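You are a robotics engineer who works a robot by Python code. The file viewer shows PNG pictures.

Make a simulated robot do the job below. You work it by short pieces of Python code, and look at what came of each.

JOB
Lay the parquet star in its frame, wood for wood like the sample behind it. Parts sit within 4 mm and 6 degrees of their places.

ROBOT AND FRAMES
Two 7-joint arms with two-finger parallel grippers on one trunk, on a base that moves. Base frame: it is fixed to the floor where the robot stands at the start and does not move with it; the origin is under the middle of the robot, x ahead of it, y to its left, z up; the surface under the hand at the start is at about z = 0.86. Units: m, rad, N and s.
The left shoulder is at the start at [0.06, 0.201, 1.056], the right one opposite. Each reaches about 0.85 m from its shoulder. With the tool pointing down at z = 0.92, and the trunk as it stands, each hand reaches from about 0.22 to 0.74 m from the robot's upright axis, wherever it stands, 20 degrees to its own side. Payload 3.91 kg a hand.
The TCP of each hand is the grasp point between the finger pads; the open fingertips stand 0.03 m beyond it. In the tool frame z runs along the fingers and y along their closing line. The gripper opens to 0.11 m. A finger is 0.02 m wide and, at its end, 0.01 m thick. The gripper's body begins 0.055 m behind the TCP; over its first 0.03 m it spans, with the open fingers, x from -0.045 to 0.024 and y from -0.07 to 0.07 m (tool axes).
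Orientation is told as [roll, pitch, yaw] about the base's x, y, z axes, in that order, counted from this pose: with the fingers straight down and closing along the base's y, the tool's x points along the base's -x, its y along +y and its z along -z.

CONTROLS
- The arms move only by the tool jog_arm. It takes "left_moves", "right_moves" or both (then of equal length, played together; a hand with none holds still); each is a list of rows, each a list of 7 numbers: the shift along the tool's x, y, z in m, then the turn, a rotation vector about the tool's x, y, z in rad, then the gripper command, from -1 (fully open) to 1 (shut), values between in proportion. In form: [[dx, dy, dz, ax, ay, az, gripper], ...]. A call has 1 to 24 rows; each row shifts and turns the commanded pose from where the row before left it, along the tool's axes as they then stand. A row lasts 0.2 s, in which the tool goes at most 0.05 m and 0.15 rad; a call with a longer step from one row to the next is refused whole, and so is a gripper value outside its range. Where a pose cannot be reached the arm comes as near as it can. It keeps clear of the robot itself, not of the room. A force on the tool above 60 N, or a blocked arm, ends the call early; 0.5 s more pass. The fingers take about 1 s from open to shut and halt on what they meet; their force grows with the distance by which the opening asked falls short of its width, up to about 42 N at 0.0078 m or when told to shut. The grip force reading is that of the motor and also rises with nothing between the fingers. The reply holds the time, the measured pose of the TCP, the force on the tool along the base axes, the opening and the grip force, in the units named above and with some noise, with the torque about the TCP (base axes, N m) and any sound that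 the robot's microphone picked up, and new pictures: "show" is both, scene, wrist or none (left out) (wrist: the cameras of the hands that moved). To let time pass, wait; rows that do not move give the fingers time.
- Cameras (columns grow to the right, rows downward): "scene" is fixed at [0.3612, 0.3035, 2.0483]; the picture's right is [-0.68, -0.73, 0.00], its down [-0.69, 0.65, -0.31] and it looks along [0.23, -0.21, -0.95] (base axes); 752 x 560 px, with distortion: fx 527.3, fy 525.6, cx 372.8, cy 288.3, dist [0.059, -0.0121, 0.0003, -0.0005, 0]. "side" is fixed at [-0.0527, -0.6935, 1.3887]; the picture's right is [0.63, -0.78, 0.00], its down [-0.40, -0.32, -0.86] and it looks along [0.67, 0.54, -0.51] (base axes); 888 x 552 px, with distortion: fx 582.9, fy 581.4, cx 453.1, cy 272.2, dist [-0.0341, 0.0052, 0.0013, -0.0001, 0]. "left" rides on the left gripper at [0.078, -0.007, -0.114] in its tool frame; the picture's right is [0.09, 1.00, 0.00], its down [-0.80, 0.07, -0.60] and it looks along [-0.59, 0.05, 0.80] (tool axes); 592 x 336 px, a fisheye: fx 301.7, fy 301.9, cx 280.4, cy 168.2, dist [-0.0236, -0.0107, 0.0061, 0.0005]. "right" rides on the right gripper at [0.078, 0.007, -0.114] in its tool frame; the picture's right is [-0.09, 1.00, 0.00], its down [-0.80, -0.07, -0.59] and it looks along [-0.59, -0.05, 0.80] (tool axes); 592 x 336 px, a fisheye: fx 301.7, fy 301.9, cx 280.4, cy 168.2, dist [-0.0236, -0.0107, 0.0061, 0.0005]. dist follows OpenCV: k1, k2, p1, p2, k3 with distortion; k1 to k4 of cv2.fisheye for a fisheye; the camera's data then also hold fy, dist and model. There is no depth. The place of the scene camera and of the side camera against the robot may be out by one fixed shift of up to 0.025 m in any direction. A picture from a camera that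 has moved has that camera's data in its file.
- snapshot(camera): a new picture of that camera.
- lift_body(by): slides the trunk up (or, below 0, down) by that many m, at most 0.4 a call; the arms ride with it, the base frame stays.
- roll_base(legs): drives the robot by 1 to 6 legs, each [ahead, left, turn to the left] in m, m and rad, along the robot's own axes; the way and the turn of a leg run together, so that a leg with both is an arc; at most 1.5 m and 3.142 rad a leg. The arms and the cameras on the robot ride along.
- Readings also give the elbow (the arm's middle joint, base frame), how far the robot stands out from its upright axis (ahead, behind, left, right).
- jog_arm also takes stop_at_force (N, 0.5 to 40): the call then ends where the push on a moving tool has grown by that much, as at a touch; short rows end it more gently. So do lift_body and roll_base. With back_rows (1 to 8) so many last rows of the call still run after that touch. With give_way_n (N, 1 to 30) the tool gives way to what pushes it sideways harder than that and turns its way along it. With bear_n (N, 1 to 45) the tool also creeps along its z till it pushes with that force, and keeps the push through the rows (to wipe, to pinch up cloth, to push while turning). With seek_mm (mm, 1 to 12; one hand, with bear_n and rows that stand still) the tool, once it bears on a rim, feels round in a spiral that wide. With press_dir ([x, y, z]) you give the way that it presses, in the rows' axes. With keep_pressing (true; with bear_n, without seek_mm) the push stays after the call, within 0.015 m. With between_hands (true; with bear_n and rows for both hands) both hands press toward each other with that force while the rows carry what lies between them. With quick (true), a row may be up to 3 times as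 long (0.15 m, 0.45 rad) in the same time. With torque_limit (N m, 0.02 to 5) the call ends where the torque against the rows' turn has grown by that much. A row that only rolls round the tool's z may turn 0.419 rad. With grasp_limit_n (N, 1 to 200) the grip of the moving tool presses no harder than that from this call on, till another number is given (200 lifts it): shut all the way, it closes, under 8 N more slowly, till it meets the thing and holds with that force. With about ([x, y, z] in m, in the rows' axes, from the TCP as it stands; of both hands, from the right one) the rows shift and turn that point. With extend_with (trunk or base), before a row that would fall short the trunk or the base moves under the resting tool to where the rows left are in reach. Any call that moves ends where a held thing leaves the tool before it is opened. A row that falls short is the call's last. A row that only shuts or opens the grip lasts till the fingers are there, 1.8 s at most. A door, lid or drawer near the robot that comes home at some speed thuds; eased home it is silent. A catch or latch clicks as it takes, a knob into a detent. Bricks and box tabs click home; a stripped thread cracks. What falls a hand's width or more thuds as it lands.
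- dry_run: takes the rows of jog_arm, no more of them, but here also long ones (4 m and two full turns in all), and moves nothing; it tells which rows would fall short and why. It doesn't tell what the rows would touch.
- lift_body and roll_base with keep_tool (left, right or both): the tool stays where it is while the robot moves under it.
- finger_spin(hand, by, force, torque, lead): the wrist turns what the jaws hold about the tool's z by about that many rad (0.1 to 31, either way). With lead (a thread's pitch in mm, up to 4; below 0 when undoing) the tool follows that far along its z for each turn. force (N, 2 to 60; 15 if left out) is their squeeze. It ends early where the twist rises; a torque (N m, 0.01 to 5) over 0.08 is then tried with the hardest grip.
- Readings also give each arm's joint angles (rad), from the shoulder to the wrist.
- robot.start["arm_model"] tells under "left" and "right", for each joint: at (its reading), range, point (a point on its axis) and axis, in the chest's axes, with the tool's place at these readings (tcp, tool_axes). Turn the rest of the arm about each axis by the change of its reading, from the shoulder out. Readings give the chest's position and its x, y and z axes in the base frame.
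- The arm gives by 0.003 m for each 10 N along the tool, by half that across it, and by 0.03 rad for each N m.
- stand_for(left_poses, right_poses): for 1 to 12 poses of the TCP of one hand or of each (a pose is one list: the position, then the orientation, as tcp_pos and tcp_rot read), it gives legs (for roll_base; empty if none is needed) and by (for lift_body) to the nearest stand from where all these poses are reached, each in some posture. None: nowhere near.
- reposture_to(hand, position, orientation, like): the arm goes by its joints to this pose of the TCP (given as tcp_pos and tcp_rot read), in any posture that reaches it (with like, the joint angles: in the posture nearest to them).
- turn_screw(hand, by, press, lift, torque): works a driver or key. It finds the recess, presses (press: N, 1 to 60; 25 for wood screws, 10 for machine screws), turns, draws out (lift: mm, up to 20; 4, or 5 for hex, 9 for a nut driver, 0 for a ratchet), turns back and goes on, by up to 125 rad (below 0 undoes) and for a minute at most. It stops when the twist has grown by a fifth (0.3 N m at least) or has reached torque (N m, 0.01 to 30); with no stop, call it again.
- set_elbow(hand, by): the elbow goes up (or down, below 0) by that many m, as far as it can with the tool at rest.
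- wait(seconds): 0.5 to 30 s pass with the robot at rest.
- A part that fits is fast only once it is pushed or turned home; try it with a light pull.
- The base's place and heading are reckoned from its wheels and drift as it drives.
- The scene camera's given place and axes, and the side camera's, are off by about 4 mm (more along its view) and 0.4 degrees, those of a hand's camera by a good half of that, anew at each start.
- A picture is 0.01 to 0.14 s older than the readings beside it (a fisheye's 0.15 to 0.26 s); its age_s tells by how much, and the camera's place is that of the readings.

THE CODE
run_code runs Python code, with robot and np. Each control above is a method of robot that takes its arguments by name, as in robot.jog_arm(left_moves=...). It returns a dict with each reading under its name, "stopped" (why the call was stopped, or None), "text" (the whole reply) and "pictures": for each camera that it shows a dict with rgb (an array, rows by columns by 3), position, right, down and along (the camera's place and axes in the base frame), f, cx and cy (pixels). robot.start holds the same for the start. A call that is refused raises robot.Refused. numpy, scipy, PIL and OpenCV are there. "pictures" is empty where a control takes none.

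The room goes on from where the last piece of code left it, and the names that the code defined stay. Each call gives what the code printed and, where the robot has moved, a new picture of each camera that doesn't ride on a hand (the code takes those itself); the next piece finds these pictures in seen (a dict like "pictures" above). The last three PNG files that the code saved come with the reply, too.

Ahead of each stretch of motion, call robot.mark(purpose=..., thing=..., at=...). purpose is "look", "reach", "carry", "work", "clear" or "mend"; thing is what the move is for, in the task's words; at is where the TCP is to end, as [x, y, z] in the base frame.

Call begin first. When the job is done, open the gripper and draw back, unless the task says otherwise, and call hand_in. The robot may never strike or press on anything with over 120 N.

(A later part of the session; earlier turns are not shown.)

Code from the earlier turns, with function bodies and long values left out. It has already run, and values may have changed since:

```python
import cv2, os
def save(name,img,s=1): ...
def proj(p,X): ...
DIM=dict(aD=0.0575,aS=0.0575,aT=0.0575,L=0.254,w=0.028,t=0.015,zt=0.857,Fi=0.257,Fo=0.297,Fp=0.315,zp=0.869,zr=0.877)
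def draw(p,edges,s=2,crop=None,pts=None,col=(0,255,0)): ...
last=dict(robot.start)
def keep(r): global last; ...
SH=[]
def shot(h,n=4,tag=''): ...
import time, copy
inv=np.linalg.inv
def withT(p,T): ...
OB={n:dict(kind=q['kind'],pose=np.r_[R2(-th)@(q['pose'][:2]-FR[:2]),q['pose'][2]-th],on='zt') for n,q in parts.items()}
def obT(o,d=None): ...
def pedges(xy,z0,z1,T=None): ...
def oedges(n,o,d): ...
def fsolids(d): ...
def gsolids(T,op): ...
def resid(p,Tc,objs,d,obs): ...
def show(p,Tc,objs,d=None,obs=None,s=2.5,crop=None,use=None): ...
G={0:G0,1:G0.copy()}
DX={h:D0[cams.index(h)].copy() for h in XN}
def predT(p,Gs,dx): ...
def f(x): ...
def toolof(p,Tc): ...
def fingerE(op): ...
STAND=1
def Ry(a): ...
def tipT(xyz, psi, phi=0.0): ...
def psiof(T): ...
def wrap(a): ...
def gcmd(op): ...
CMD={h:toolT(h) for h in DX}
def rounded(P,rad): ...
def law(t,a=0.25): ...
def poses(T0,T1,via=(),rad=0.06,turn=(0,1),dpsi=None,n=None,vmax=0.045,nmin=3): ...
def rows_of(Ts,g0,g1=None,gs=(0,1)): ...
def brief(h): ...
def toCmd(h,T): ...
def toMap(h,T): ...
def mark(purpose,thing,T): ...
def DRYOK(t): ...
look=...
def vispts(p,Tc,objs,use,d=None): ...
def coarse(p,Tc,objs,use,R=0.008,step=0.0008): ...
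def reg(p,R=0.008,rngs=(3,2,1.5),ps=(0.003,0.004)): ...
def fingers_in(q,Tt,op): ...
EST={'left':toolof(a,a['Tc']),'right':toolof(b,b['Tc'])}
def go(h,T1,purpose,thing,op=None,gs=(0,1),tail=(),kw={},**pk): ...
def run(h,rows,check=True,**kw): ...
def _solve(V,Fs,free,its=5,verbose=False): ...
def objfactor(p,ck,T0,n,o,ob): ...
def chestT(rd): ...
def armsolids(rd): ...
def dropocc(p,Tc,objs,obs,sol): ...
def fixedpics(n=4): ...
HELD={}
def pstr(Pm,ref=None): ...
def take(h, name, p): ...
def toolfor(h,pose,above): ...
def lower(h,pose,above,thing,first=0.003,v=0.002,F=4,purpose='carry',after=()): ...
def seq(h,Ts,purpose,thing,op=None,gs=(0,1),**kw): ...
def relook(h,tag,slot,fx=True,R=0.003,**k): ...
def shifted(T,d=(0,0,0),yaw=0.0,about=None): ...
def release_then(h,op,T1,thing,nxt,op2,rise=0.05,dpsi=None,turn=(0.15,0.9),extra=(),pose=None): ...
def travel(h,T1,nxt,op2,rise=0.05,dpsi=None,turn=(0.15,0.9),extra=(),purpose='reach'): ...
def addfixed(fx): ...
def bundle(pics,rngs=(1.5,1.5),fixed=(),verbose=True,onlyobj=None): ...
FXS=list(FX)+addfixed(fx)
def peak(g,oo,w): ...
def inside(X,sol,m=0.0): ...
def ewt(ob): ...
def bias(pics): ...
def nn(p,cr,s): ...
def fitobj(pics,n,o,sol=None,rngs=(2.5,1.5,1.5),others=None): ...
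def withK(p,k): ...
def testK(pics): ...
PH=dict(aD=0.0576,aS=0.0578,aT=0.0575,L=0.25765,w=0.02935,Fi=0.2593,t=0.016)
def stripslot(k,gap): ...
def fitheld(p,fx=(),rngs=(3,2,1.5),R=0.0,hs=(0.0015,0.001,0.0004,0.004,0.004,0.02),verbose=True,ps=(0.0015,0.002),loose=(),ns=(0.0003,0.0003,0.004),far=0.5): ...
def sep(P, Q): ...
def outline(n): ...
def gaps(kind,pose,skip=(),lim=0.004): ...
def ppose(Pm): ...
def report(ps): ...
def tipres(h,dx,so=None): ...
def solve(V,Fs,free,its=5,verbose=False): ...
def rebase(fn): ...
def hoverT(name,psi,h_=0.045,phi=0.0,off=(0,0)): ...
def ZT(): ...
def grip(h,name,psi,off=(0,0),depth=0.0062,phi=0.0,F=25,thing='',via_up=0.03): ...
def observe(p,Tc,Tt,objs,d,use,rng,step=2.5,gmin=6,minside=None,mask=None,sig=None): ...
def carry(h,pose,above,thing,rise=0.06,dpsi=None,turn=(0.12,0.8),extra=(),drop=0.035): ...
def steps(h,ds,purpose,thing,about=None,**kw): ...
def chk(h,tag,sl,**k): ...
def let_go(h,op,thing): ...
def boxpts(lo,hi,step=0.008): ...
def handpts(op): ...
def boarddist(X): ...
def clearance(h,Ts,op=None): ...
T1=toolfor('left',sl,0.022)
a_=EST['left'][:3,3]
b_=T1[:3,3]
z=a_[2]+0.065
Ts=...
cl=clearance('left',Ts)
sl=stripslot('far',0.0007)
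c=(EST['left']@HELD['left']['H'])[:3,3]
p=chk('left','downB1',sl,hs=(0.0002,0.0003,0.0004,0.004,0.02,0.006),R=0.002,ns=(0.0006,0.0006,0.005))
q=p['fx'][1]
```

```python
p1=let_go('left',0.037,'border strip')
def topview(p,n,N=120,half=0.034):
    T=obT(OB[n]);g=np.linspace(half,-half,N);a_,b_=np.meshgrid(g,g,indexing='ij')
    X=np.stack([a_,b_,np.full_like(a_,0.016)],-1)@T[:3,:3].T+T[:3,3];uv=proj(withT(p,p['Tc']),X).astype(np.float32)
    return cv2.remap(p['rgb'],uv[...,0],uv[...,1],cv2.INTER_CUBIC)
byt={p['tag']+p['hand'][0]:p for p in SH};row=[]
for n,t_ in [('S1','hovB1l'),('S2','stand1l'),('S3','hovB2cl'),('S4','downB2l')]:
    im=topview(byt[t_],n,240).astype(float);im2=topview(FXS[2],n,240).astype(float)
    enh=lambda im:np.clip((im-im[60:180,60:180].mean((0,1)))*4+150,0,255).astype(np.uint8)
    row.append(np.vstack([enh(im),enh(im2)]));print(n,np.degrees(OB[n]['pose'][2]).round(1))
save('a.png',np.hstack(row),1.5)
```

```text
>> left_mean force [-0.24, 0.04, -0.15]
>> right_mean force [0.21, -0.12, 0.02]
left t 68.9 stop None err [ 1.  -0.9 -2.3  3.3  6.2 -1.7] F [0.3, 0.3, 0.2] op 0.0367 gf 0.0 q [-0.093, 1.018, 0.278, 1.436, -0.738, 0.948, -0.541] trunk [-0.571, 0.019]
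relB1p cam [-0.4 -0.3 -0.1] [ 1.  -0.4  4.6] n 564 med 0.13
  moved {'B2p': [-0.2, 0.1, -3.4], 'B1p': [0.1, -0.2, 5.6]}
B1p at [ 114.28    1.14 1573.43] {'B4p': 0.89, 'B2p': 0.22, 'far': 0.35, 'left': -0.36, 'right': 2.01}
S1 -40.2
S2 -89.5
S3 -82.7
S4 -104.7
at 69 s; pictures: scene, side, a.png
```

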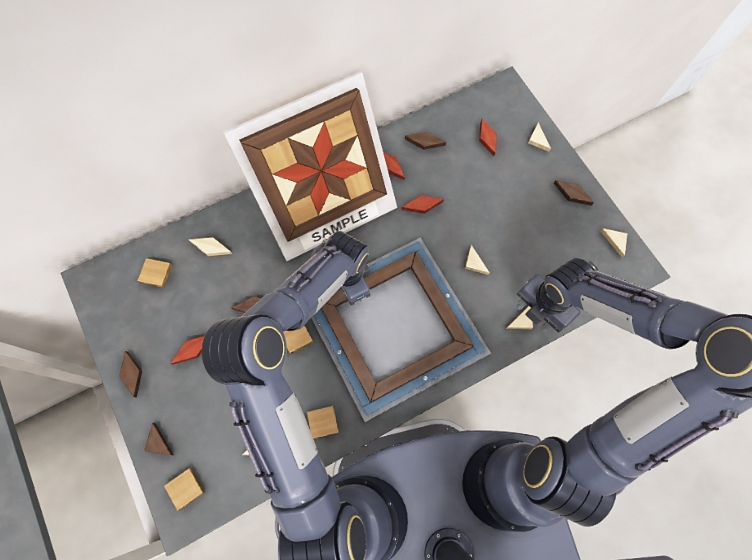

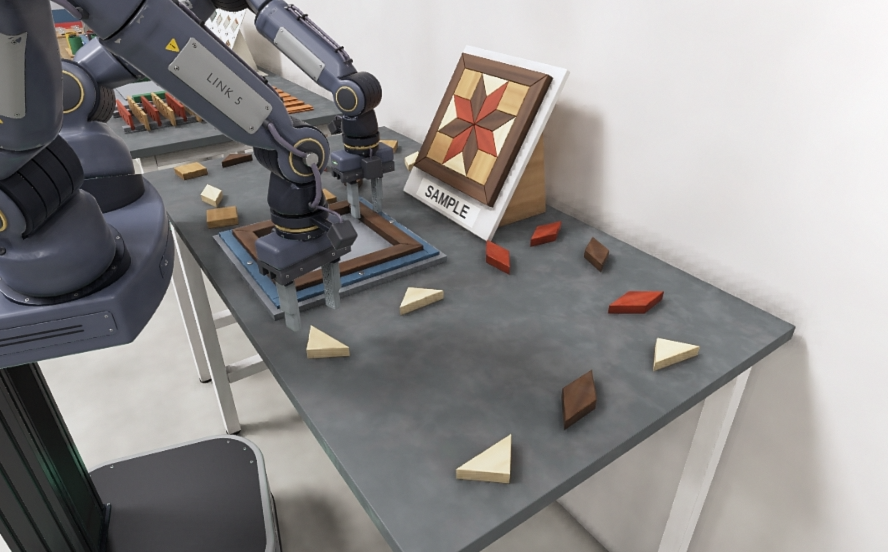

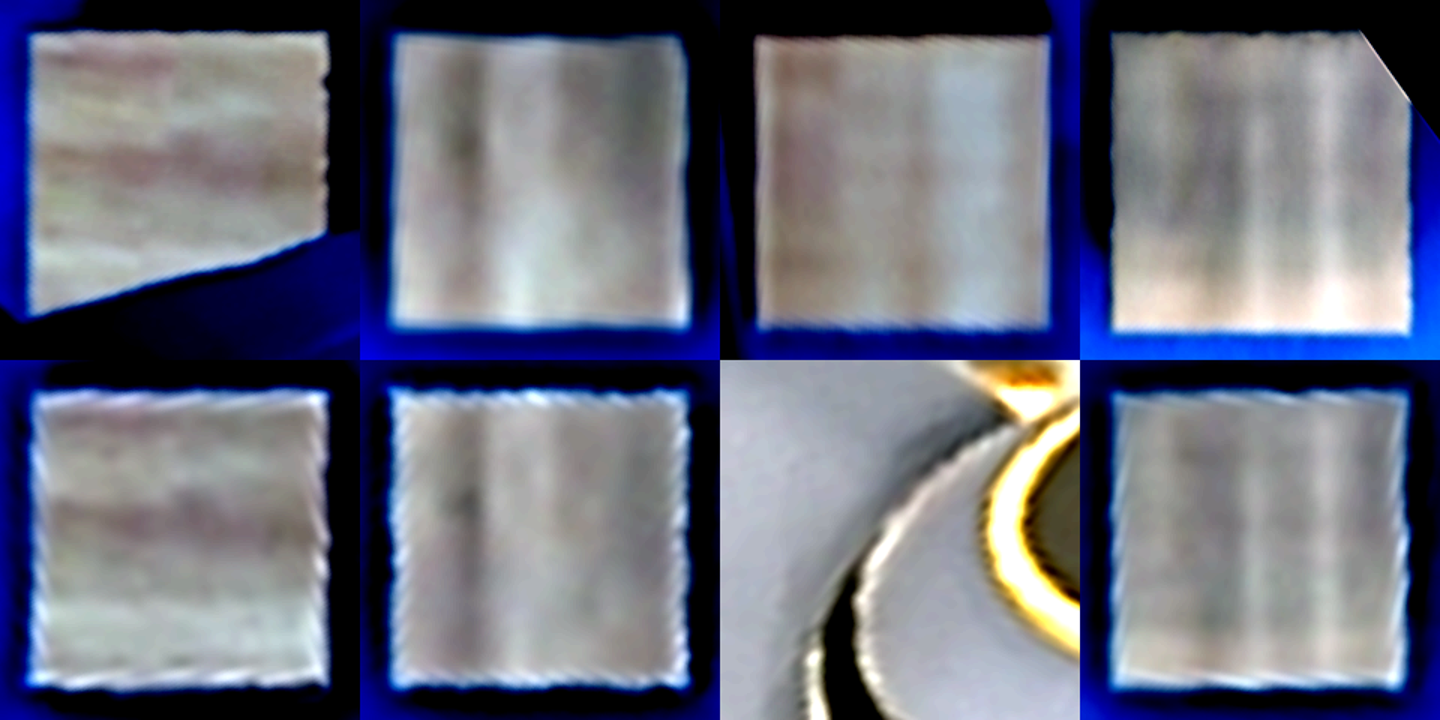

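```python
def fetch(h,name,psi,thing,op,phi=0.0,off=(0,0),hov=0.04,depth=0.006,F=25,rise=0.045,dpsi=None,extra=(),go_on=True):
    travel(h,hoverT(name,psi,hov,phi,off),thing,op,rise=rise,dpsi=dpsi,extra=extra)
    a0=OB[name]['pose'][2];p=look(h,'hov'+name);fitheld(p,R=0.004,loose=[name])
    if not go_on or name not in p['obs'] or len(p['obs'][name])<60: return p
    return grip(h,name,psi+OB[name]['pose'][2]-a0,off=off,depth=depth,phi=phi,F=F,thing=thing)
def view(p,name='a.png',s=2.5):
    save(name,np.vstack([show(p,p['Tc'],p['all'],obs=p['obs'],s=s)[:int(240*s)],draw(p,[],s)[:int(240*s)]]))
p=fetch('left','S2',OB['S2']['pose'][2],'oak square',0.074)
view(p)
```

```text
left t 70.7 stop None err [-0.3 -2.5 -0.7  2.3  1.   2.9] F [0.7, 0.3, 0.2] op 0.0741 gf 0.0 q [0.211, 0.667, 0.293, 1.829, -0.752, 0.827, -0.721] trunk [-0.571, 0.019]
hovS2 cam [ 0.7 -3.2  1. ] [-0.1 -2.3  1.9] n 910 med 0.27
  moved {'S2': [-0.2, 0.4, -4.2], 'B3p': [0.1, -0.2, -0.7], 'B2p': [0.1, -0.1, 1.2]}
left t 72.8 stop None err [ 0.8 -1.  -1.8  5.9 -1.1 -1.6] F [-0.2, -1.1, 0.4] op 0.0566 gf 22.3 q [0.211, 0.761, 0.237, 1.827, -0.815, 0.738, -0.682] trunk [-0.571, 0.019]
gripS2 cam [0.2 0.1 0. ] [0.4 0.7 0.2] n 596 med 0.24
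  moved {'B3p': [0.1, -0.1, -2.3]}
  held d [-0.05  0.1   0.3 ] [ 0.7 -2.7 -1.5] sd [0.16 0.11 0.24 2.9  2.58 3.75] n 131
tool-aim [-0.6  2.5  0.9] moved by the grip: xy [-0.85 -0.26] mm yaw 2.6 mrad, -12.1 over floor, tilt [1.4 2.3] tip in part [-2.77  0.03 11.16] op 0.0566
at 73 s; pictures: scene, side, a.png
```

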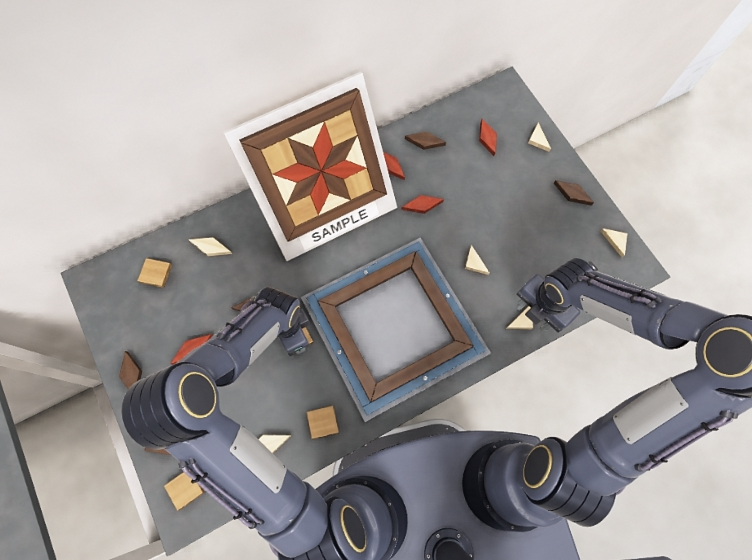

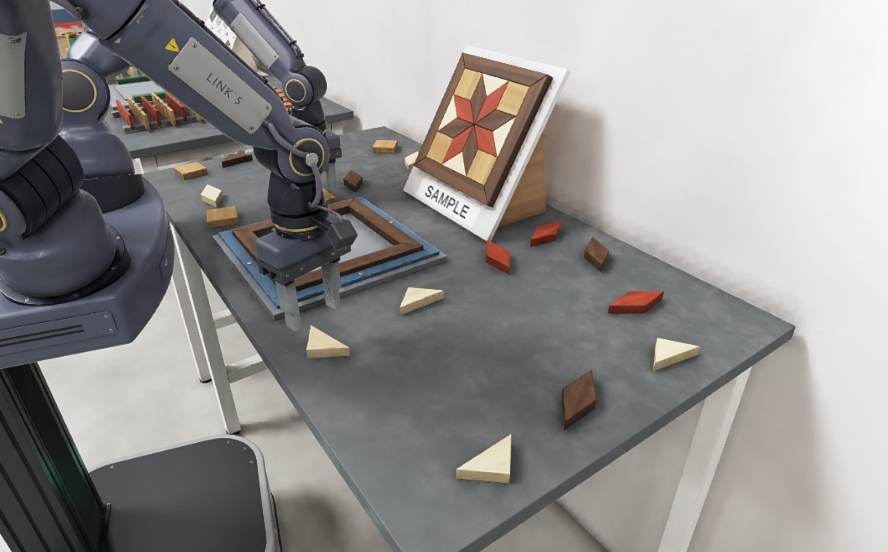

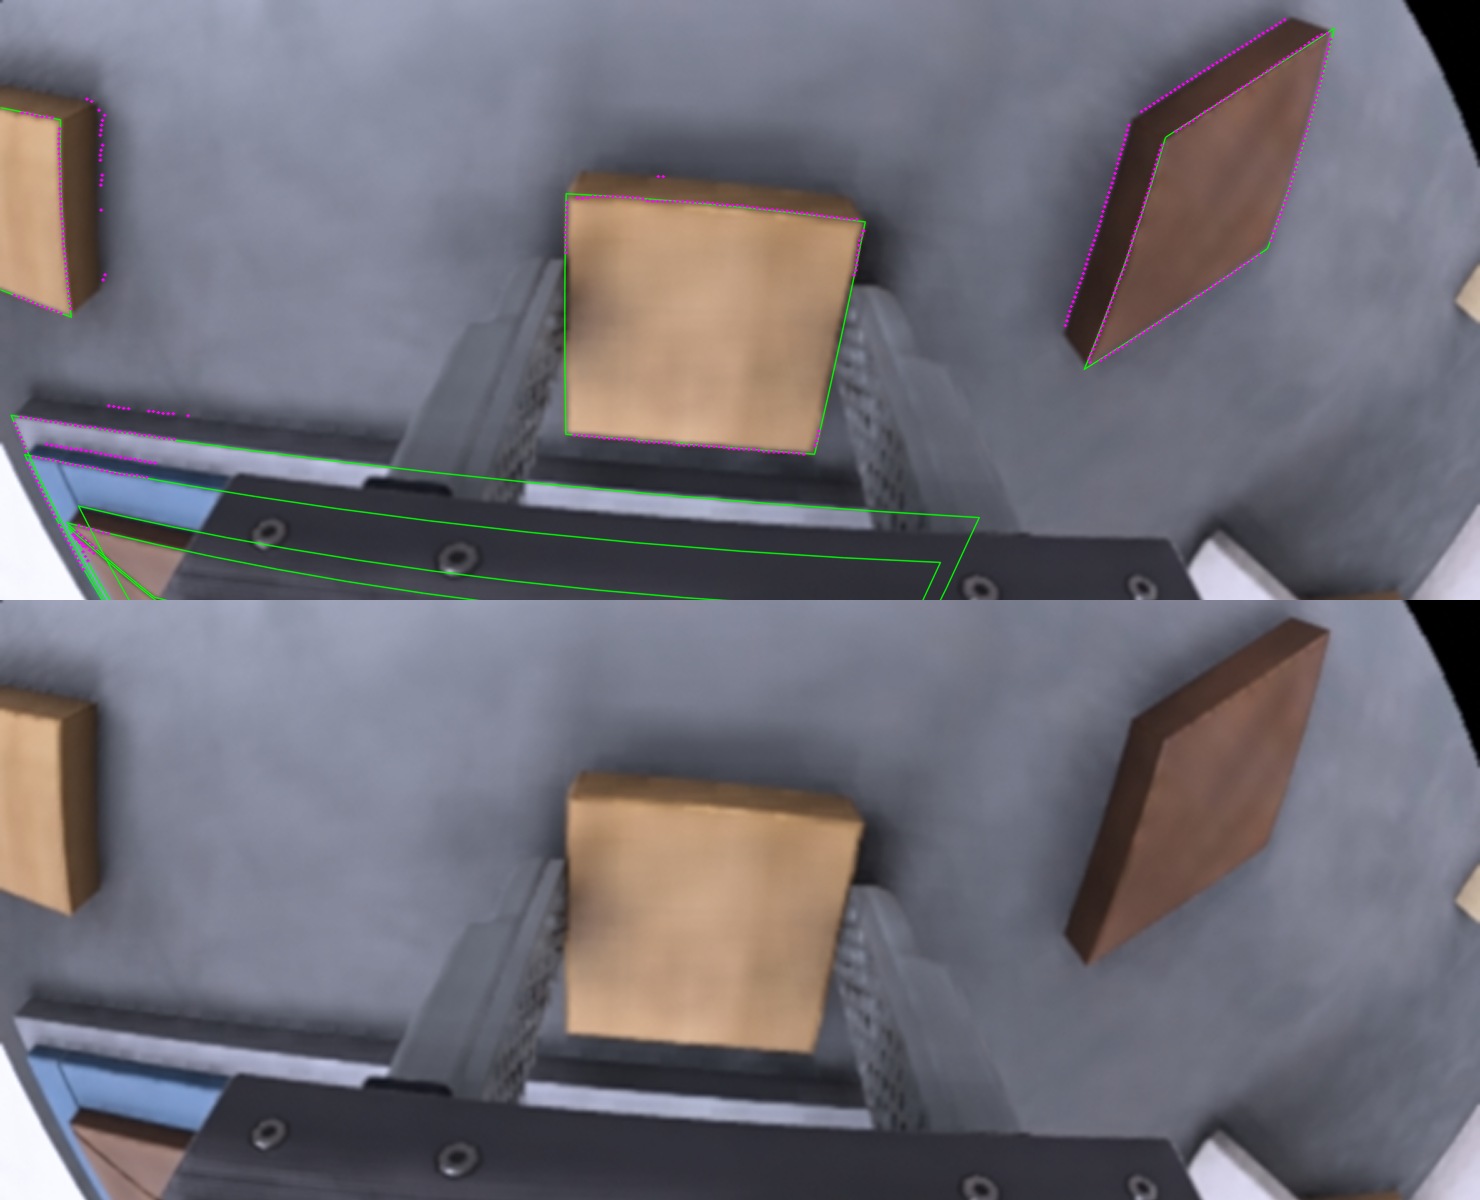

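```python
ph=SH[-2];save('b.png',show(ph,ph['Tc'],ph['all'],obs=ph['obs'],s=2.5)[:600])
_observe=observe
def bundle_tab(pics,rngs=(1.5,),**k):
    # laid parts may have shifted between pictures: they only hide things here
    global observe
    observe=lambda p,Tc,Tt,objs,d,use,rng,**kk:_observe(p,Tc,Tt,objs,d,[n for n in use if n=='F' or OB[n]['on']!='zp'],rng,**kk)
    try: bundle(pics,rngs,**k)
    finally: observe=_observe
pc=SH[-1];t0=time.time()
rebase(lambda:bundle_tab(FXS+SH,(2.5,1.5)));print(time.time()-t0);bias(SH)
EST['left']=toolof(pc,pc['Tc']);pr_=[q for q in SH if q['hand']=='right'][-1];EST['right']=toolof(pr_,pr_['Tc'])
save('a.png',show(ph,ph['Tc'],ph['all'],obs=ph['obs'],s=2.5)[:600])
```

```text
19255 0.17393280481429627 {'aD': (58.46, 0.07), 'aS': (58.05, 0.06), 'aT': (58.94, 0.11), 'L': (258.3, 0.25), 'w': (29.73, 0.06), 't': (15.89, 0.07), 'zt': (861.48, 0.13), 'Fi': (258.76, 0.18), 'Fo': (299.08, 0.17), 'Fp': (319.48, 0.18), 'zp': (872.67, 0.12), 'zr': (880.49, 0.1)}
left [ 0.11  0.65  3.25 -3.17 -0.78 -7.35] [0.18 0.21 0.24 0.51 0.52 0.62]
right [ 0.85 -1.38 -2.64 -2.29  0.66  0.66] [0.21 0.21 0.27 0.54 0.53 0.61]
0 [ 0.5369  0.081  -0.2681]
1 [ 0.5375  0.0817 -0.2643]
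left overB2 [-1.7 -1.2 -0.9  0.7  0.5  0.2]
left lowB2 [ 0.2  0.4  0.4  0.2  1.3 -0. ]
left downB2 [ 0.  -0.4  1.4  0.3  0.3  0.7]
left relB2p [ 0.2 -0.4  1.4  0.4  0.4  0.4]
left hovB1 [ 0.3  0.9  1.2 -1.2  0.7  1.4]
left gripB1 [-0.  -0.9 -1.1  0.9 -0.8 -0.6]
left overB1 [-1.   0.8 -1.3 -0.5 -1.2 -0.6]
left lowB1 [ 0.4  0.8 -1.1 -0.4 -0.6 -0.3]
left downB1 [ 1.3  0.4 -0.4 -0.   0.   0.3]
left relB1p [ 1.  -0.1  0.3  0.1  0.7  0.1]
left hovS2 [ 0.5  2.4  0.7 -0.7  0.9 -0.5]
left gripS2 [-0.2 -0.8  0.5  0.1  0.2  1.1]
26.57465887069702
{('B', 0): (-0.06, 826), ('B', 1): (0.12, 721), ('B', 2): (-0.21, 645), ('B', 3): (-0.1, 1104), ('F', 0): (-0.08, 1509), ('F', 1): (0.06, 1102), ('F', 2): (0.22, 803), ('F', 3): (-0.02, 2308), ('F', 4): (-0.04, 243), ('K', 0): (0.01, 456), ('K', 1): (0.12, 48), ('K', 2): (-0.03, 420), ('K', 3): (0.01, 424), ('R', 0): (-0.03, 181), ('R', 2): (0.27, 154), ('R', 3): (0.01, 179), ('S', 0): (-0.06, 485), ('S', 1): (0.23, 114), ('S', 2): (-0.14, 222), ('S', 3): (-0.05, 469), ('S', 4): (0.02, 110), ('T', 0): (-0.08, 377), ('T', 2): (0.52, 313), ('T', 3): (0.02, 369), ('T', 4): (-0.01, 137), ('X', 0): (-0.19, 320), ('X', 2): (0.4, 251), ('X', 3): (-0.12, 234)}
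at 73 s; pictures: b.png, a.png
```

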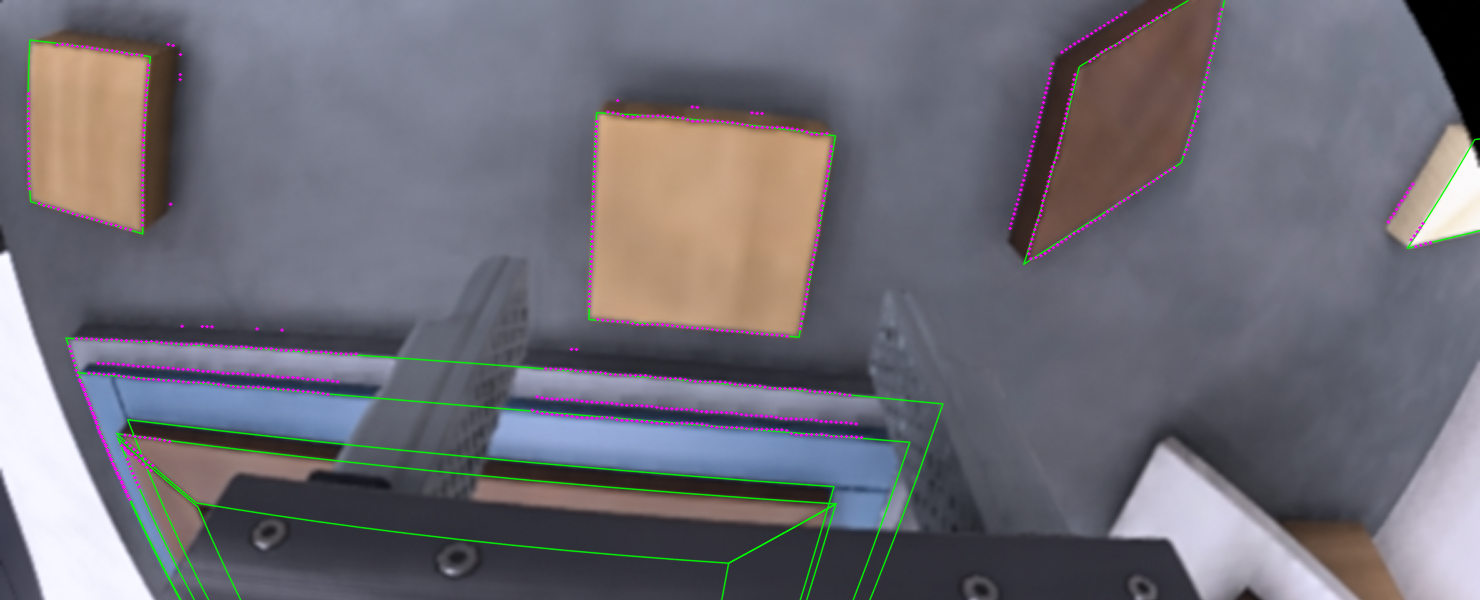

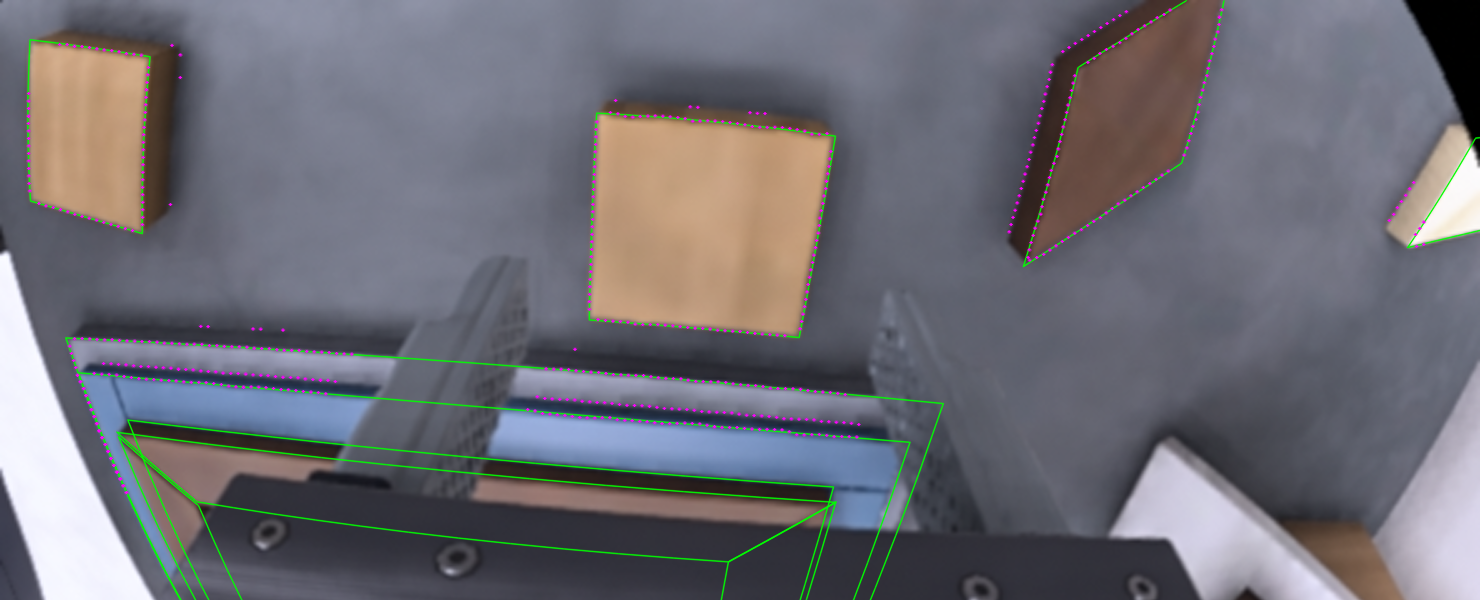

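```python
def look(h,tag,n=5):
    r=keep(robot.wait(seconds=0.5));last['meanF']=r.get(h+'_mean force');last['stopped']=None
    p=shot(h,n,tag);p['stand']=STAND;p['objs']=[k for k in OB if not OB[k].get('gone')];p['Tc']=predT(p,G[STAND],DX[h]);p['cmd']=CMD[h].copy();p['still']=True;return p
def brief(h):
    print(h,'t',last['time_s'],'F',last[h+'_ft_force'],'op',last[h+'_opening'],'gf',last[h+'_gripper_force'],'q',last[h+'_joint angles'],'trunk',last['trunk travel left (down, up)'][1])
def below(h):
    # how far the part's underside stands below the lowest fingertip corner
    Tt=inv(HELD[h]['H']);c=np.array([[x_,y_,0.03,1] for x_ in (-0.01,0.01) for y_ in (-0.02,0.02)]);return float((c@Tt.T)[:,2].min())
def relh(h,m=0.001): return 0.016+m-below(h)     # height over the floor at which the fingertips just clear the laid parts
cs=PH['Fi']/2-PH['w']-PH['aS']/2;print(cs,below('left'))
sl=np.array([cs,-cs,-np.pi/2]);pre=sl+[-0.005,0.005,0]
carry('left',pre,relh('left',0.0035),'oak square',drop=0.045)
steps.aim=EST['left'].copy()
p=chk('left','overS2',sl,fx=False,hs=(0.001,0.0005,0.0005,0.01,0.02,0.01),R=0.004);print(last['meanF'])
view(p)
```

```text
0.07139999999999999 0.011144269957877897
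left t 76.1 F [0.4, 0.5, 0.0] op 0.0566 gf 22.7 q [-0.323, 1.166, 0.314, 1.262, -0.709, 1.044, -0.377] trunk 0.019
overS2 cam [ 1.4 -0.2 -1.6] [-0.4  3.3  0.6] n 882 med 0.24
  moved {'B4p': [-0.3, -0.1, -0.3], 'B3p': [-0.7, 0.4, -8.1], 'B1p': [0.2, 0.0, 2.3]}
  held d [-0.37 -0.02 -0.03] [ 1.4 -9.9 -0.4] sd [0.17 0.13 0.24 7.18 4.74 3.44] n 141
xy [-4.28  2.9 ] mm yaw -1.2 mrad, 7.1 over floor, tilt [ 3.4 10.5]
  gaps {'B4p': 2.64, 'B1p': 3.98} tool-aim [ 0.83 -1.7  -1.29] [-0.7  2.  -1.7] tq [-0.01, 0.01, 0.0]
[-0.24, -0.2, -0.43]
at 77 s; pictures: scene, side, a.png
```

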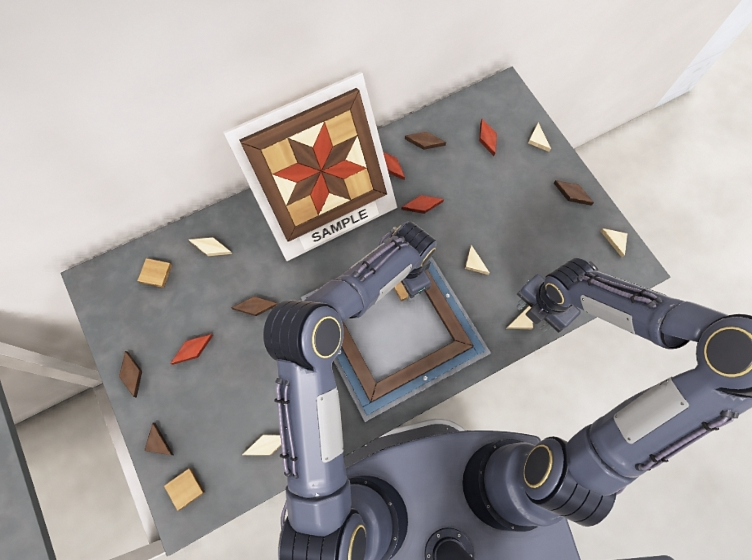

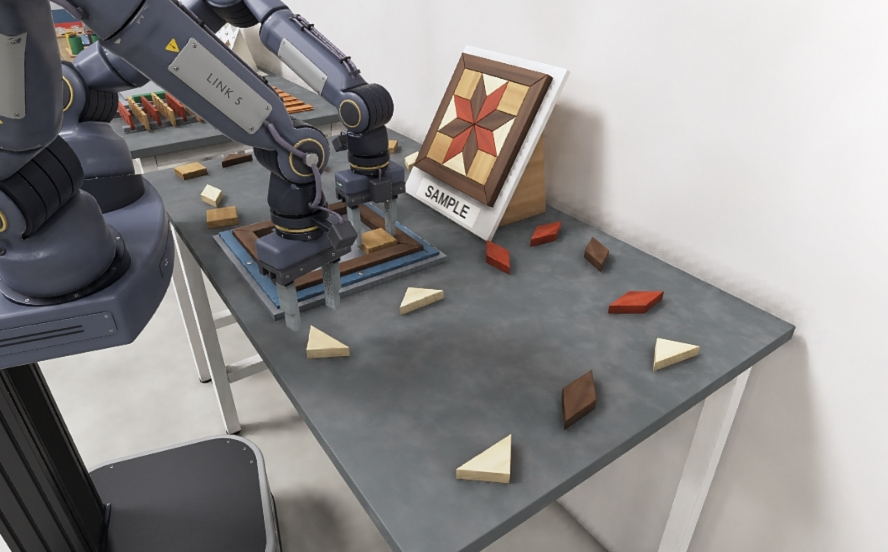

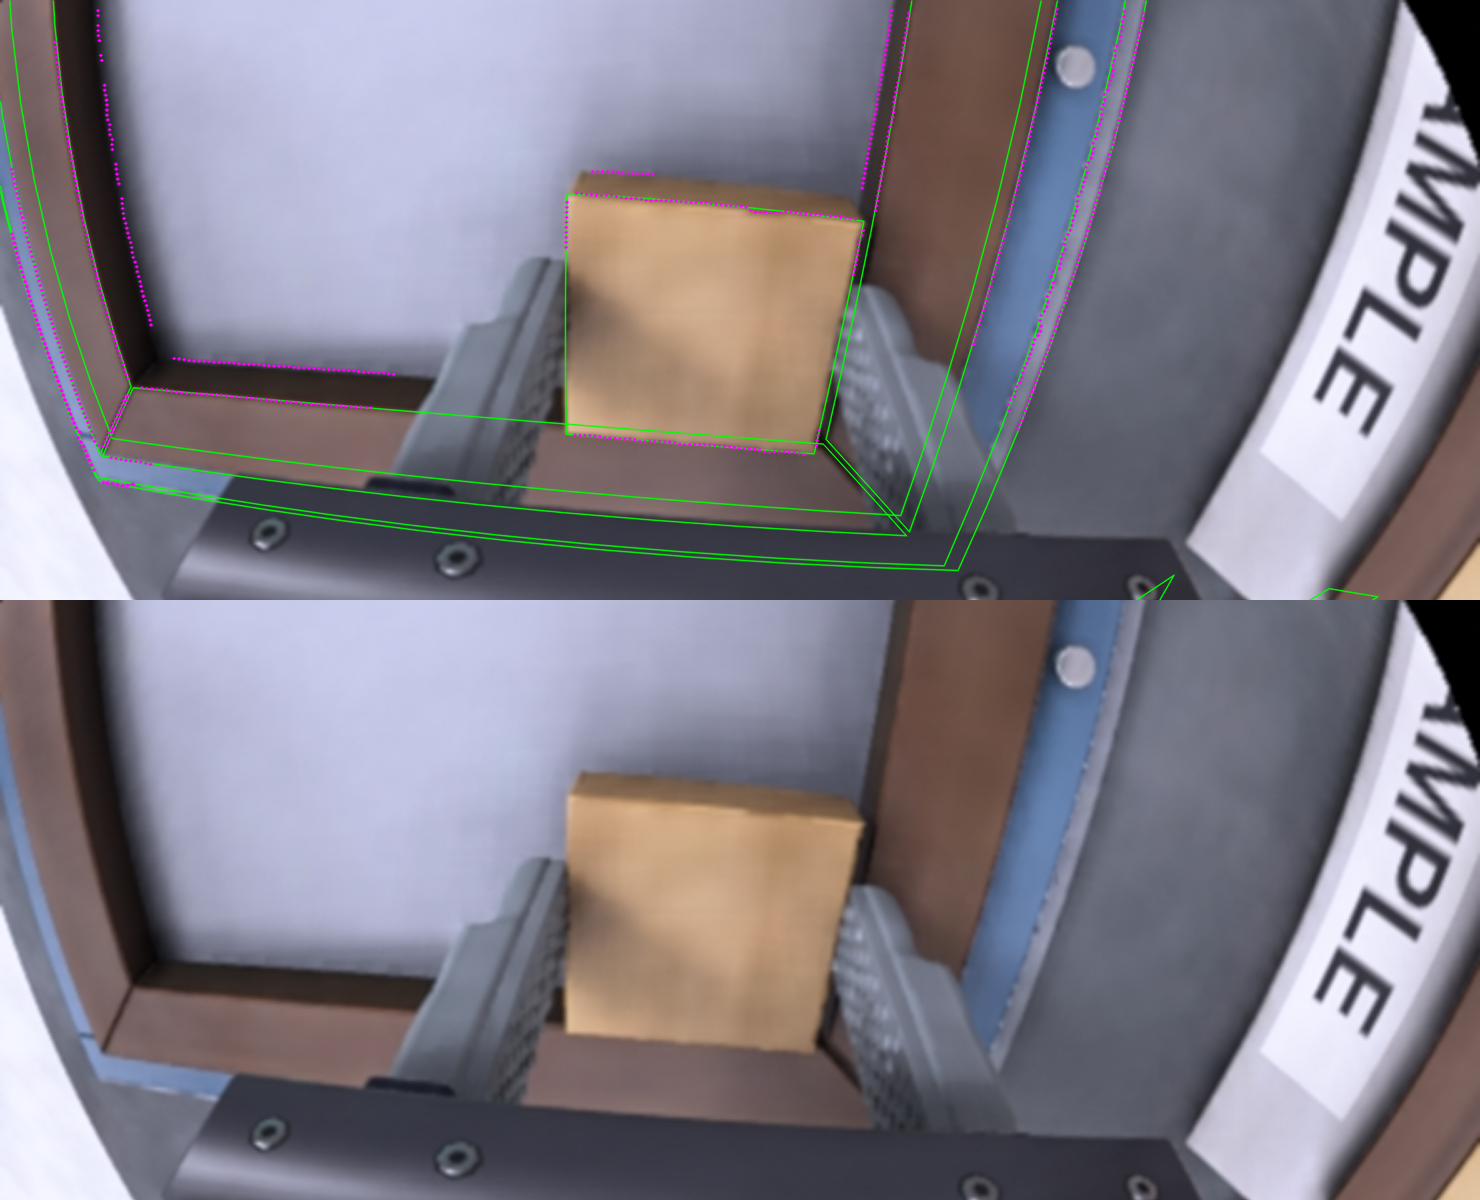

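```python
import inspect
print({n:(np.array(o['pose'])*1e3).round(2) for n,o in OB.items() if o['on']=='zp'})
Pm=EST['left']@HELD['left']['H'];print(ppose(Pm)*1e3,(Pm[2,3]-DIM['zp'])*1e3,sl)
```

```text
{'B4p': array([   0.35, -115.14,    4.06]), 'B3p': array([ -114.63,    -0.95, -1573.41]), 'B2p': array([  -0.22,  115.12, 3143.24]), 'B1p': array([ 114.51,    1.14, 1575.73])}
[   67.11740601   -68.49855927 -1572.04139961] 7.096057292945157 [ 0.0714     -0.0714     -1.57079633]
at 77 s; pictures: none, as the robot has not moved
```

```python
steps('left',[(2.4,-1.6,-0.7,0.6),(3.8,-2.5,-1.2,1.2),(4.4,-3.0,-1.2,1.2)],'carry','oak square',stop_at_force=4)
p=chk('left','S2b',sl);print(last['meanF']);view(p)
```

```text
left t 77.6 F [-0.1, -0.1, -0.2] op 0.0566 gf 22.5 q [-0.323, 1.18, 0.314, 1.236, -0.709, 1.054, -0.389] trunk 0.019
S2b cam [-0.3 -0.9 -1. ] [-1.2  2.   0.9] n 830 med 0.21
  moved {'B4p': [-0.3, 0.1, -2.3], 'B3p': [-0.3, 0.3, -2.1], 'B1p': [0.3, 0.0, 0.4]}
  held d [ 0.08  0.02 -0.12] [ 0.  -0.7  0.1] sd [0.13 0.1  0.2  3.75 3.04 3.25] n 148
xy [-0.17  1.08] mm yaw -0.8 mrad, 6.5 over floor, tilt [ 2.1 10.9]
  gaps {'B4p': 0.96, 'B1p': 0.17} tool-aim [-0.37  1.08  0.48] [ 0.3 -1.3 -0.6] tq [0.0, 0.0, 0.02]
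[-0.14, -0.49, -0.5]
at 78 s; pictures: scene, side, a.png
```

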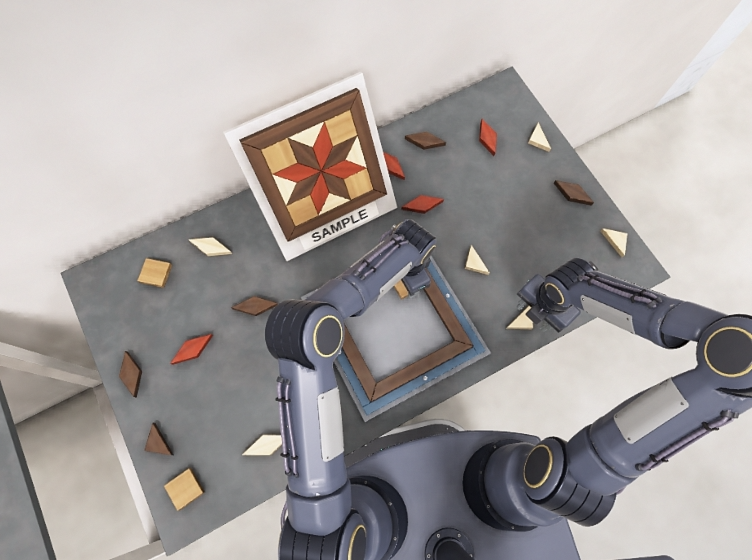

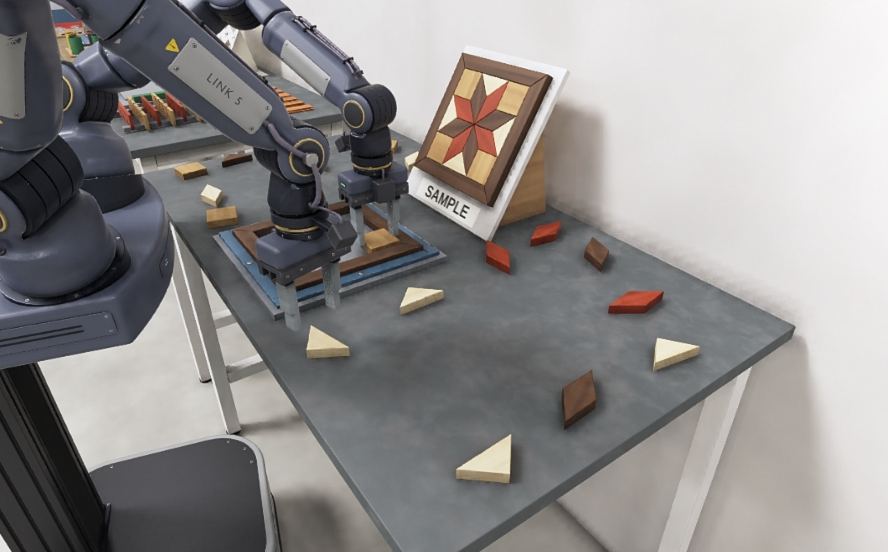

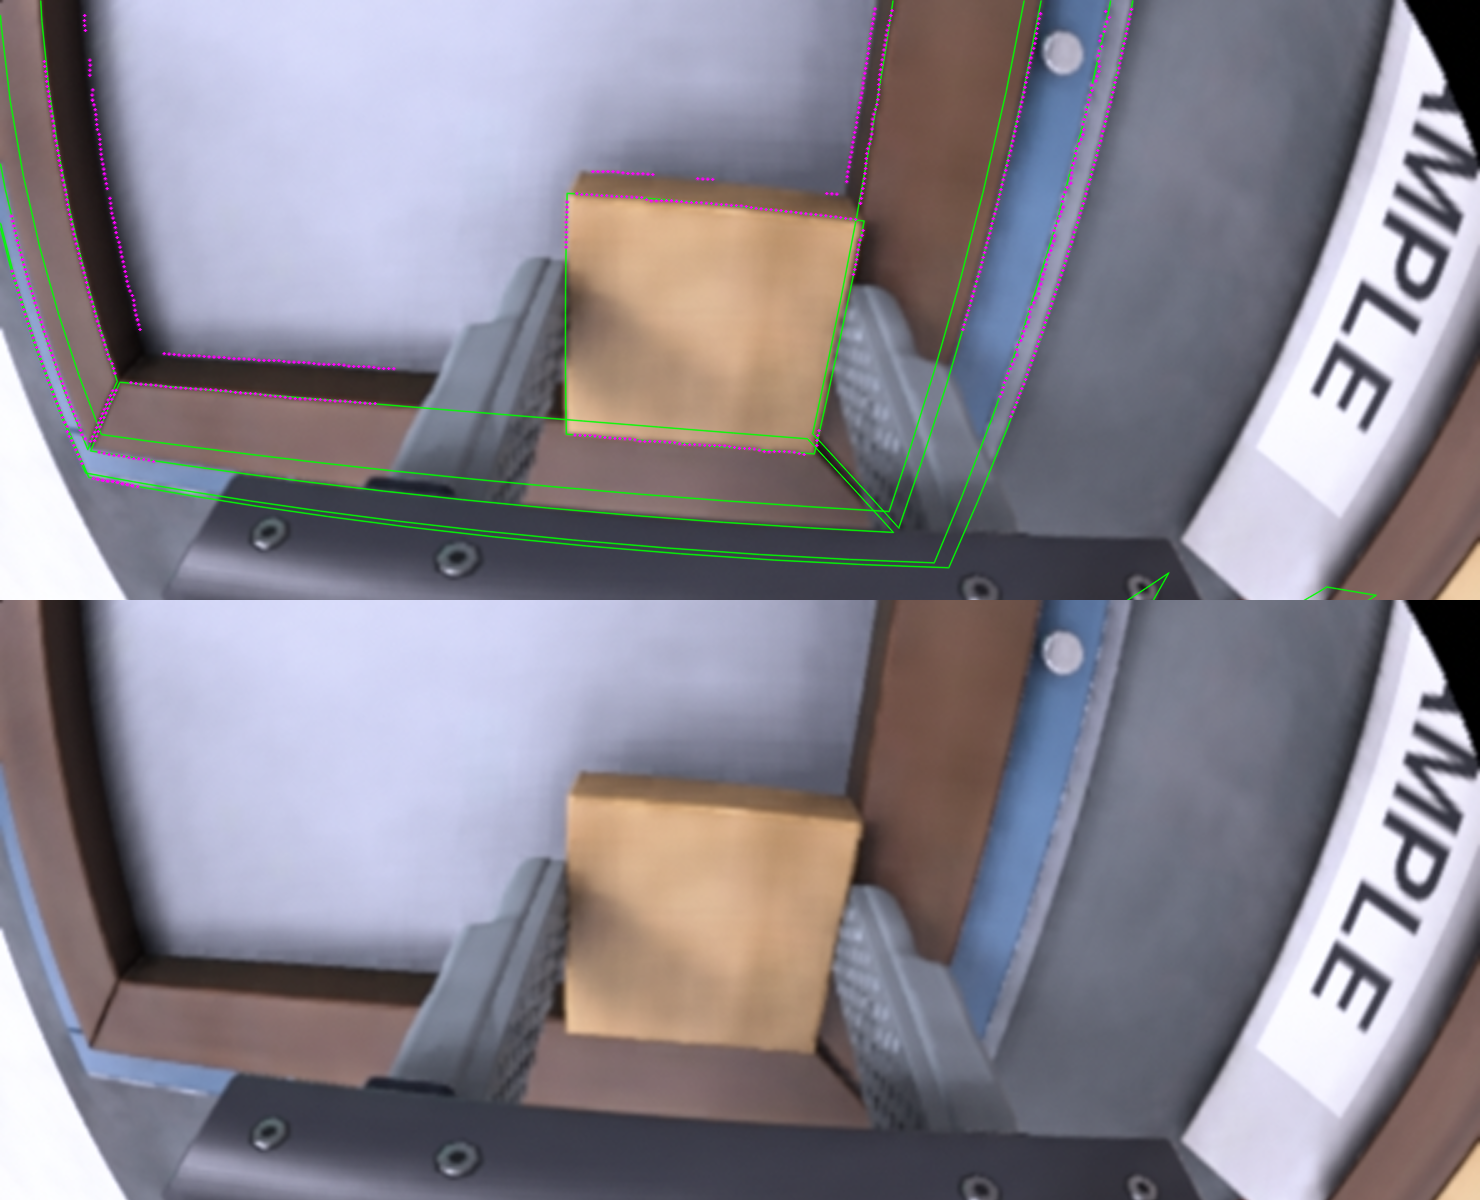

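```python
steps('left',[(0.3,-0.9,-0.5),(0.5,-1.6,-0.6)],'carry','oak square',stop_at_force=4)
p=chk('left','S2c',sl,fx=False);print(last['meanF'])
```

```text
left t 78.7 F [-1.4, 1.2, -1.4] op 0.0566 gf 22.5 q [-0.323, 1.183, 0.314, 1.229, -0.705, 1.059, -0.391] trunk 0.019
S2c cam [-0.   0.3 -0.1] [-0.6  2.1 -0. ] n 808 med 0.24
  moved {'B4p': [-0.2, 0.0, -0.3], 'B3p': [-0.1, 0.2, -0.0], 'B1p': [0.1, 0.0, -0.9]}
  held d [-0.05 -0.02  0.07] [0.3 0.1 0.3] sd [0.14 0.1  0.21 3.76 3.05 3.26] n 145
xy [-0.07  0.15] mm yaw -0.2 mrad, 6.5 over floor, tilt [3.7 9.8]
  gaps {'B4p': 0.06, 'B1p': 0.18} tool-aim [-0.33  0.68  0.67] [1.  1.3 0.9] tq [0.06, 0.07, 0.04]
[-1.47, 1.72, -0.58]
at 79 s; pictures: scene, side
```

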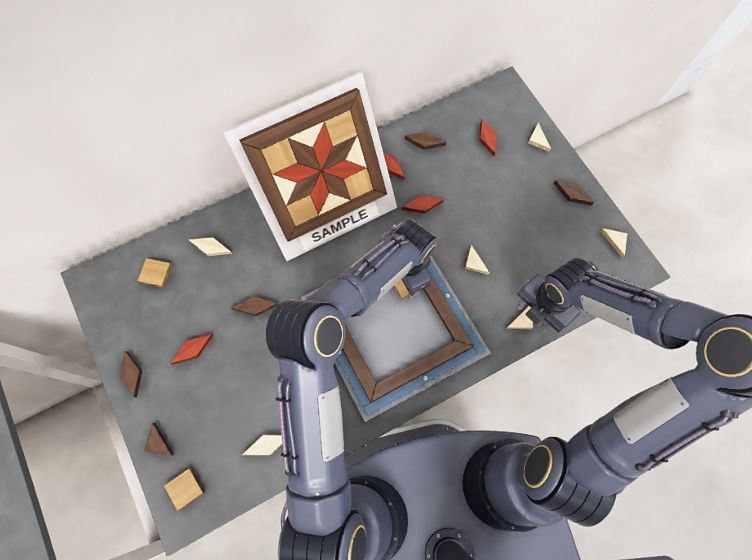

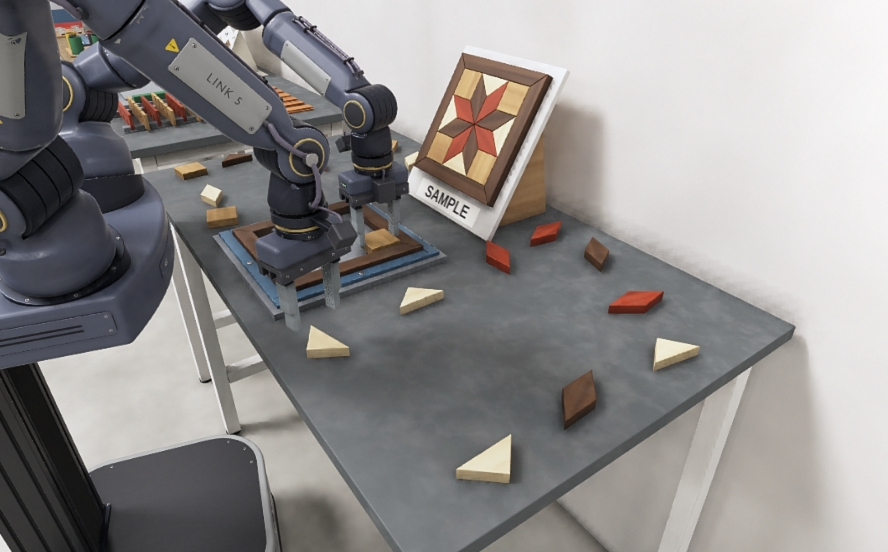

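```python
p=let_go('left',0.066,'oak square');view(p)
```

```text
>> left_mean force [-0.3, 1.21, 0.06]
>> right_mean force [0.13, -0.07, 0.13]
left t 80.0 F [0.5, -0.5, 0.0] op 0.0656 gf 0.1 q [-0.325, 1.187, 0.314, 1.218, -0.703, 1.065, -0.393] trunk 0.019
relS2p cam [ 1.3 -1.2  0.2] [2.6 2.7 0.6] n 970 med 0.28
  moved {'B4p': [0.4, 0.1, -3.5], 'B3p': [-0.3, 0.4, 4.0], 'B1p': [0.1, -0.3, -0.6], 'S2p': [-0.3, 1.2, -5.8]}
S2p at [   71.03   -70.02 -1576.8 ] {'B4p': 1.39, 'B1p': 0.4}
at 81 s; pictures: scene, side, a.png
```

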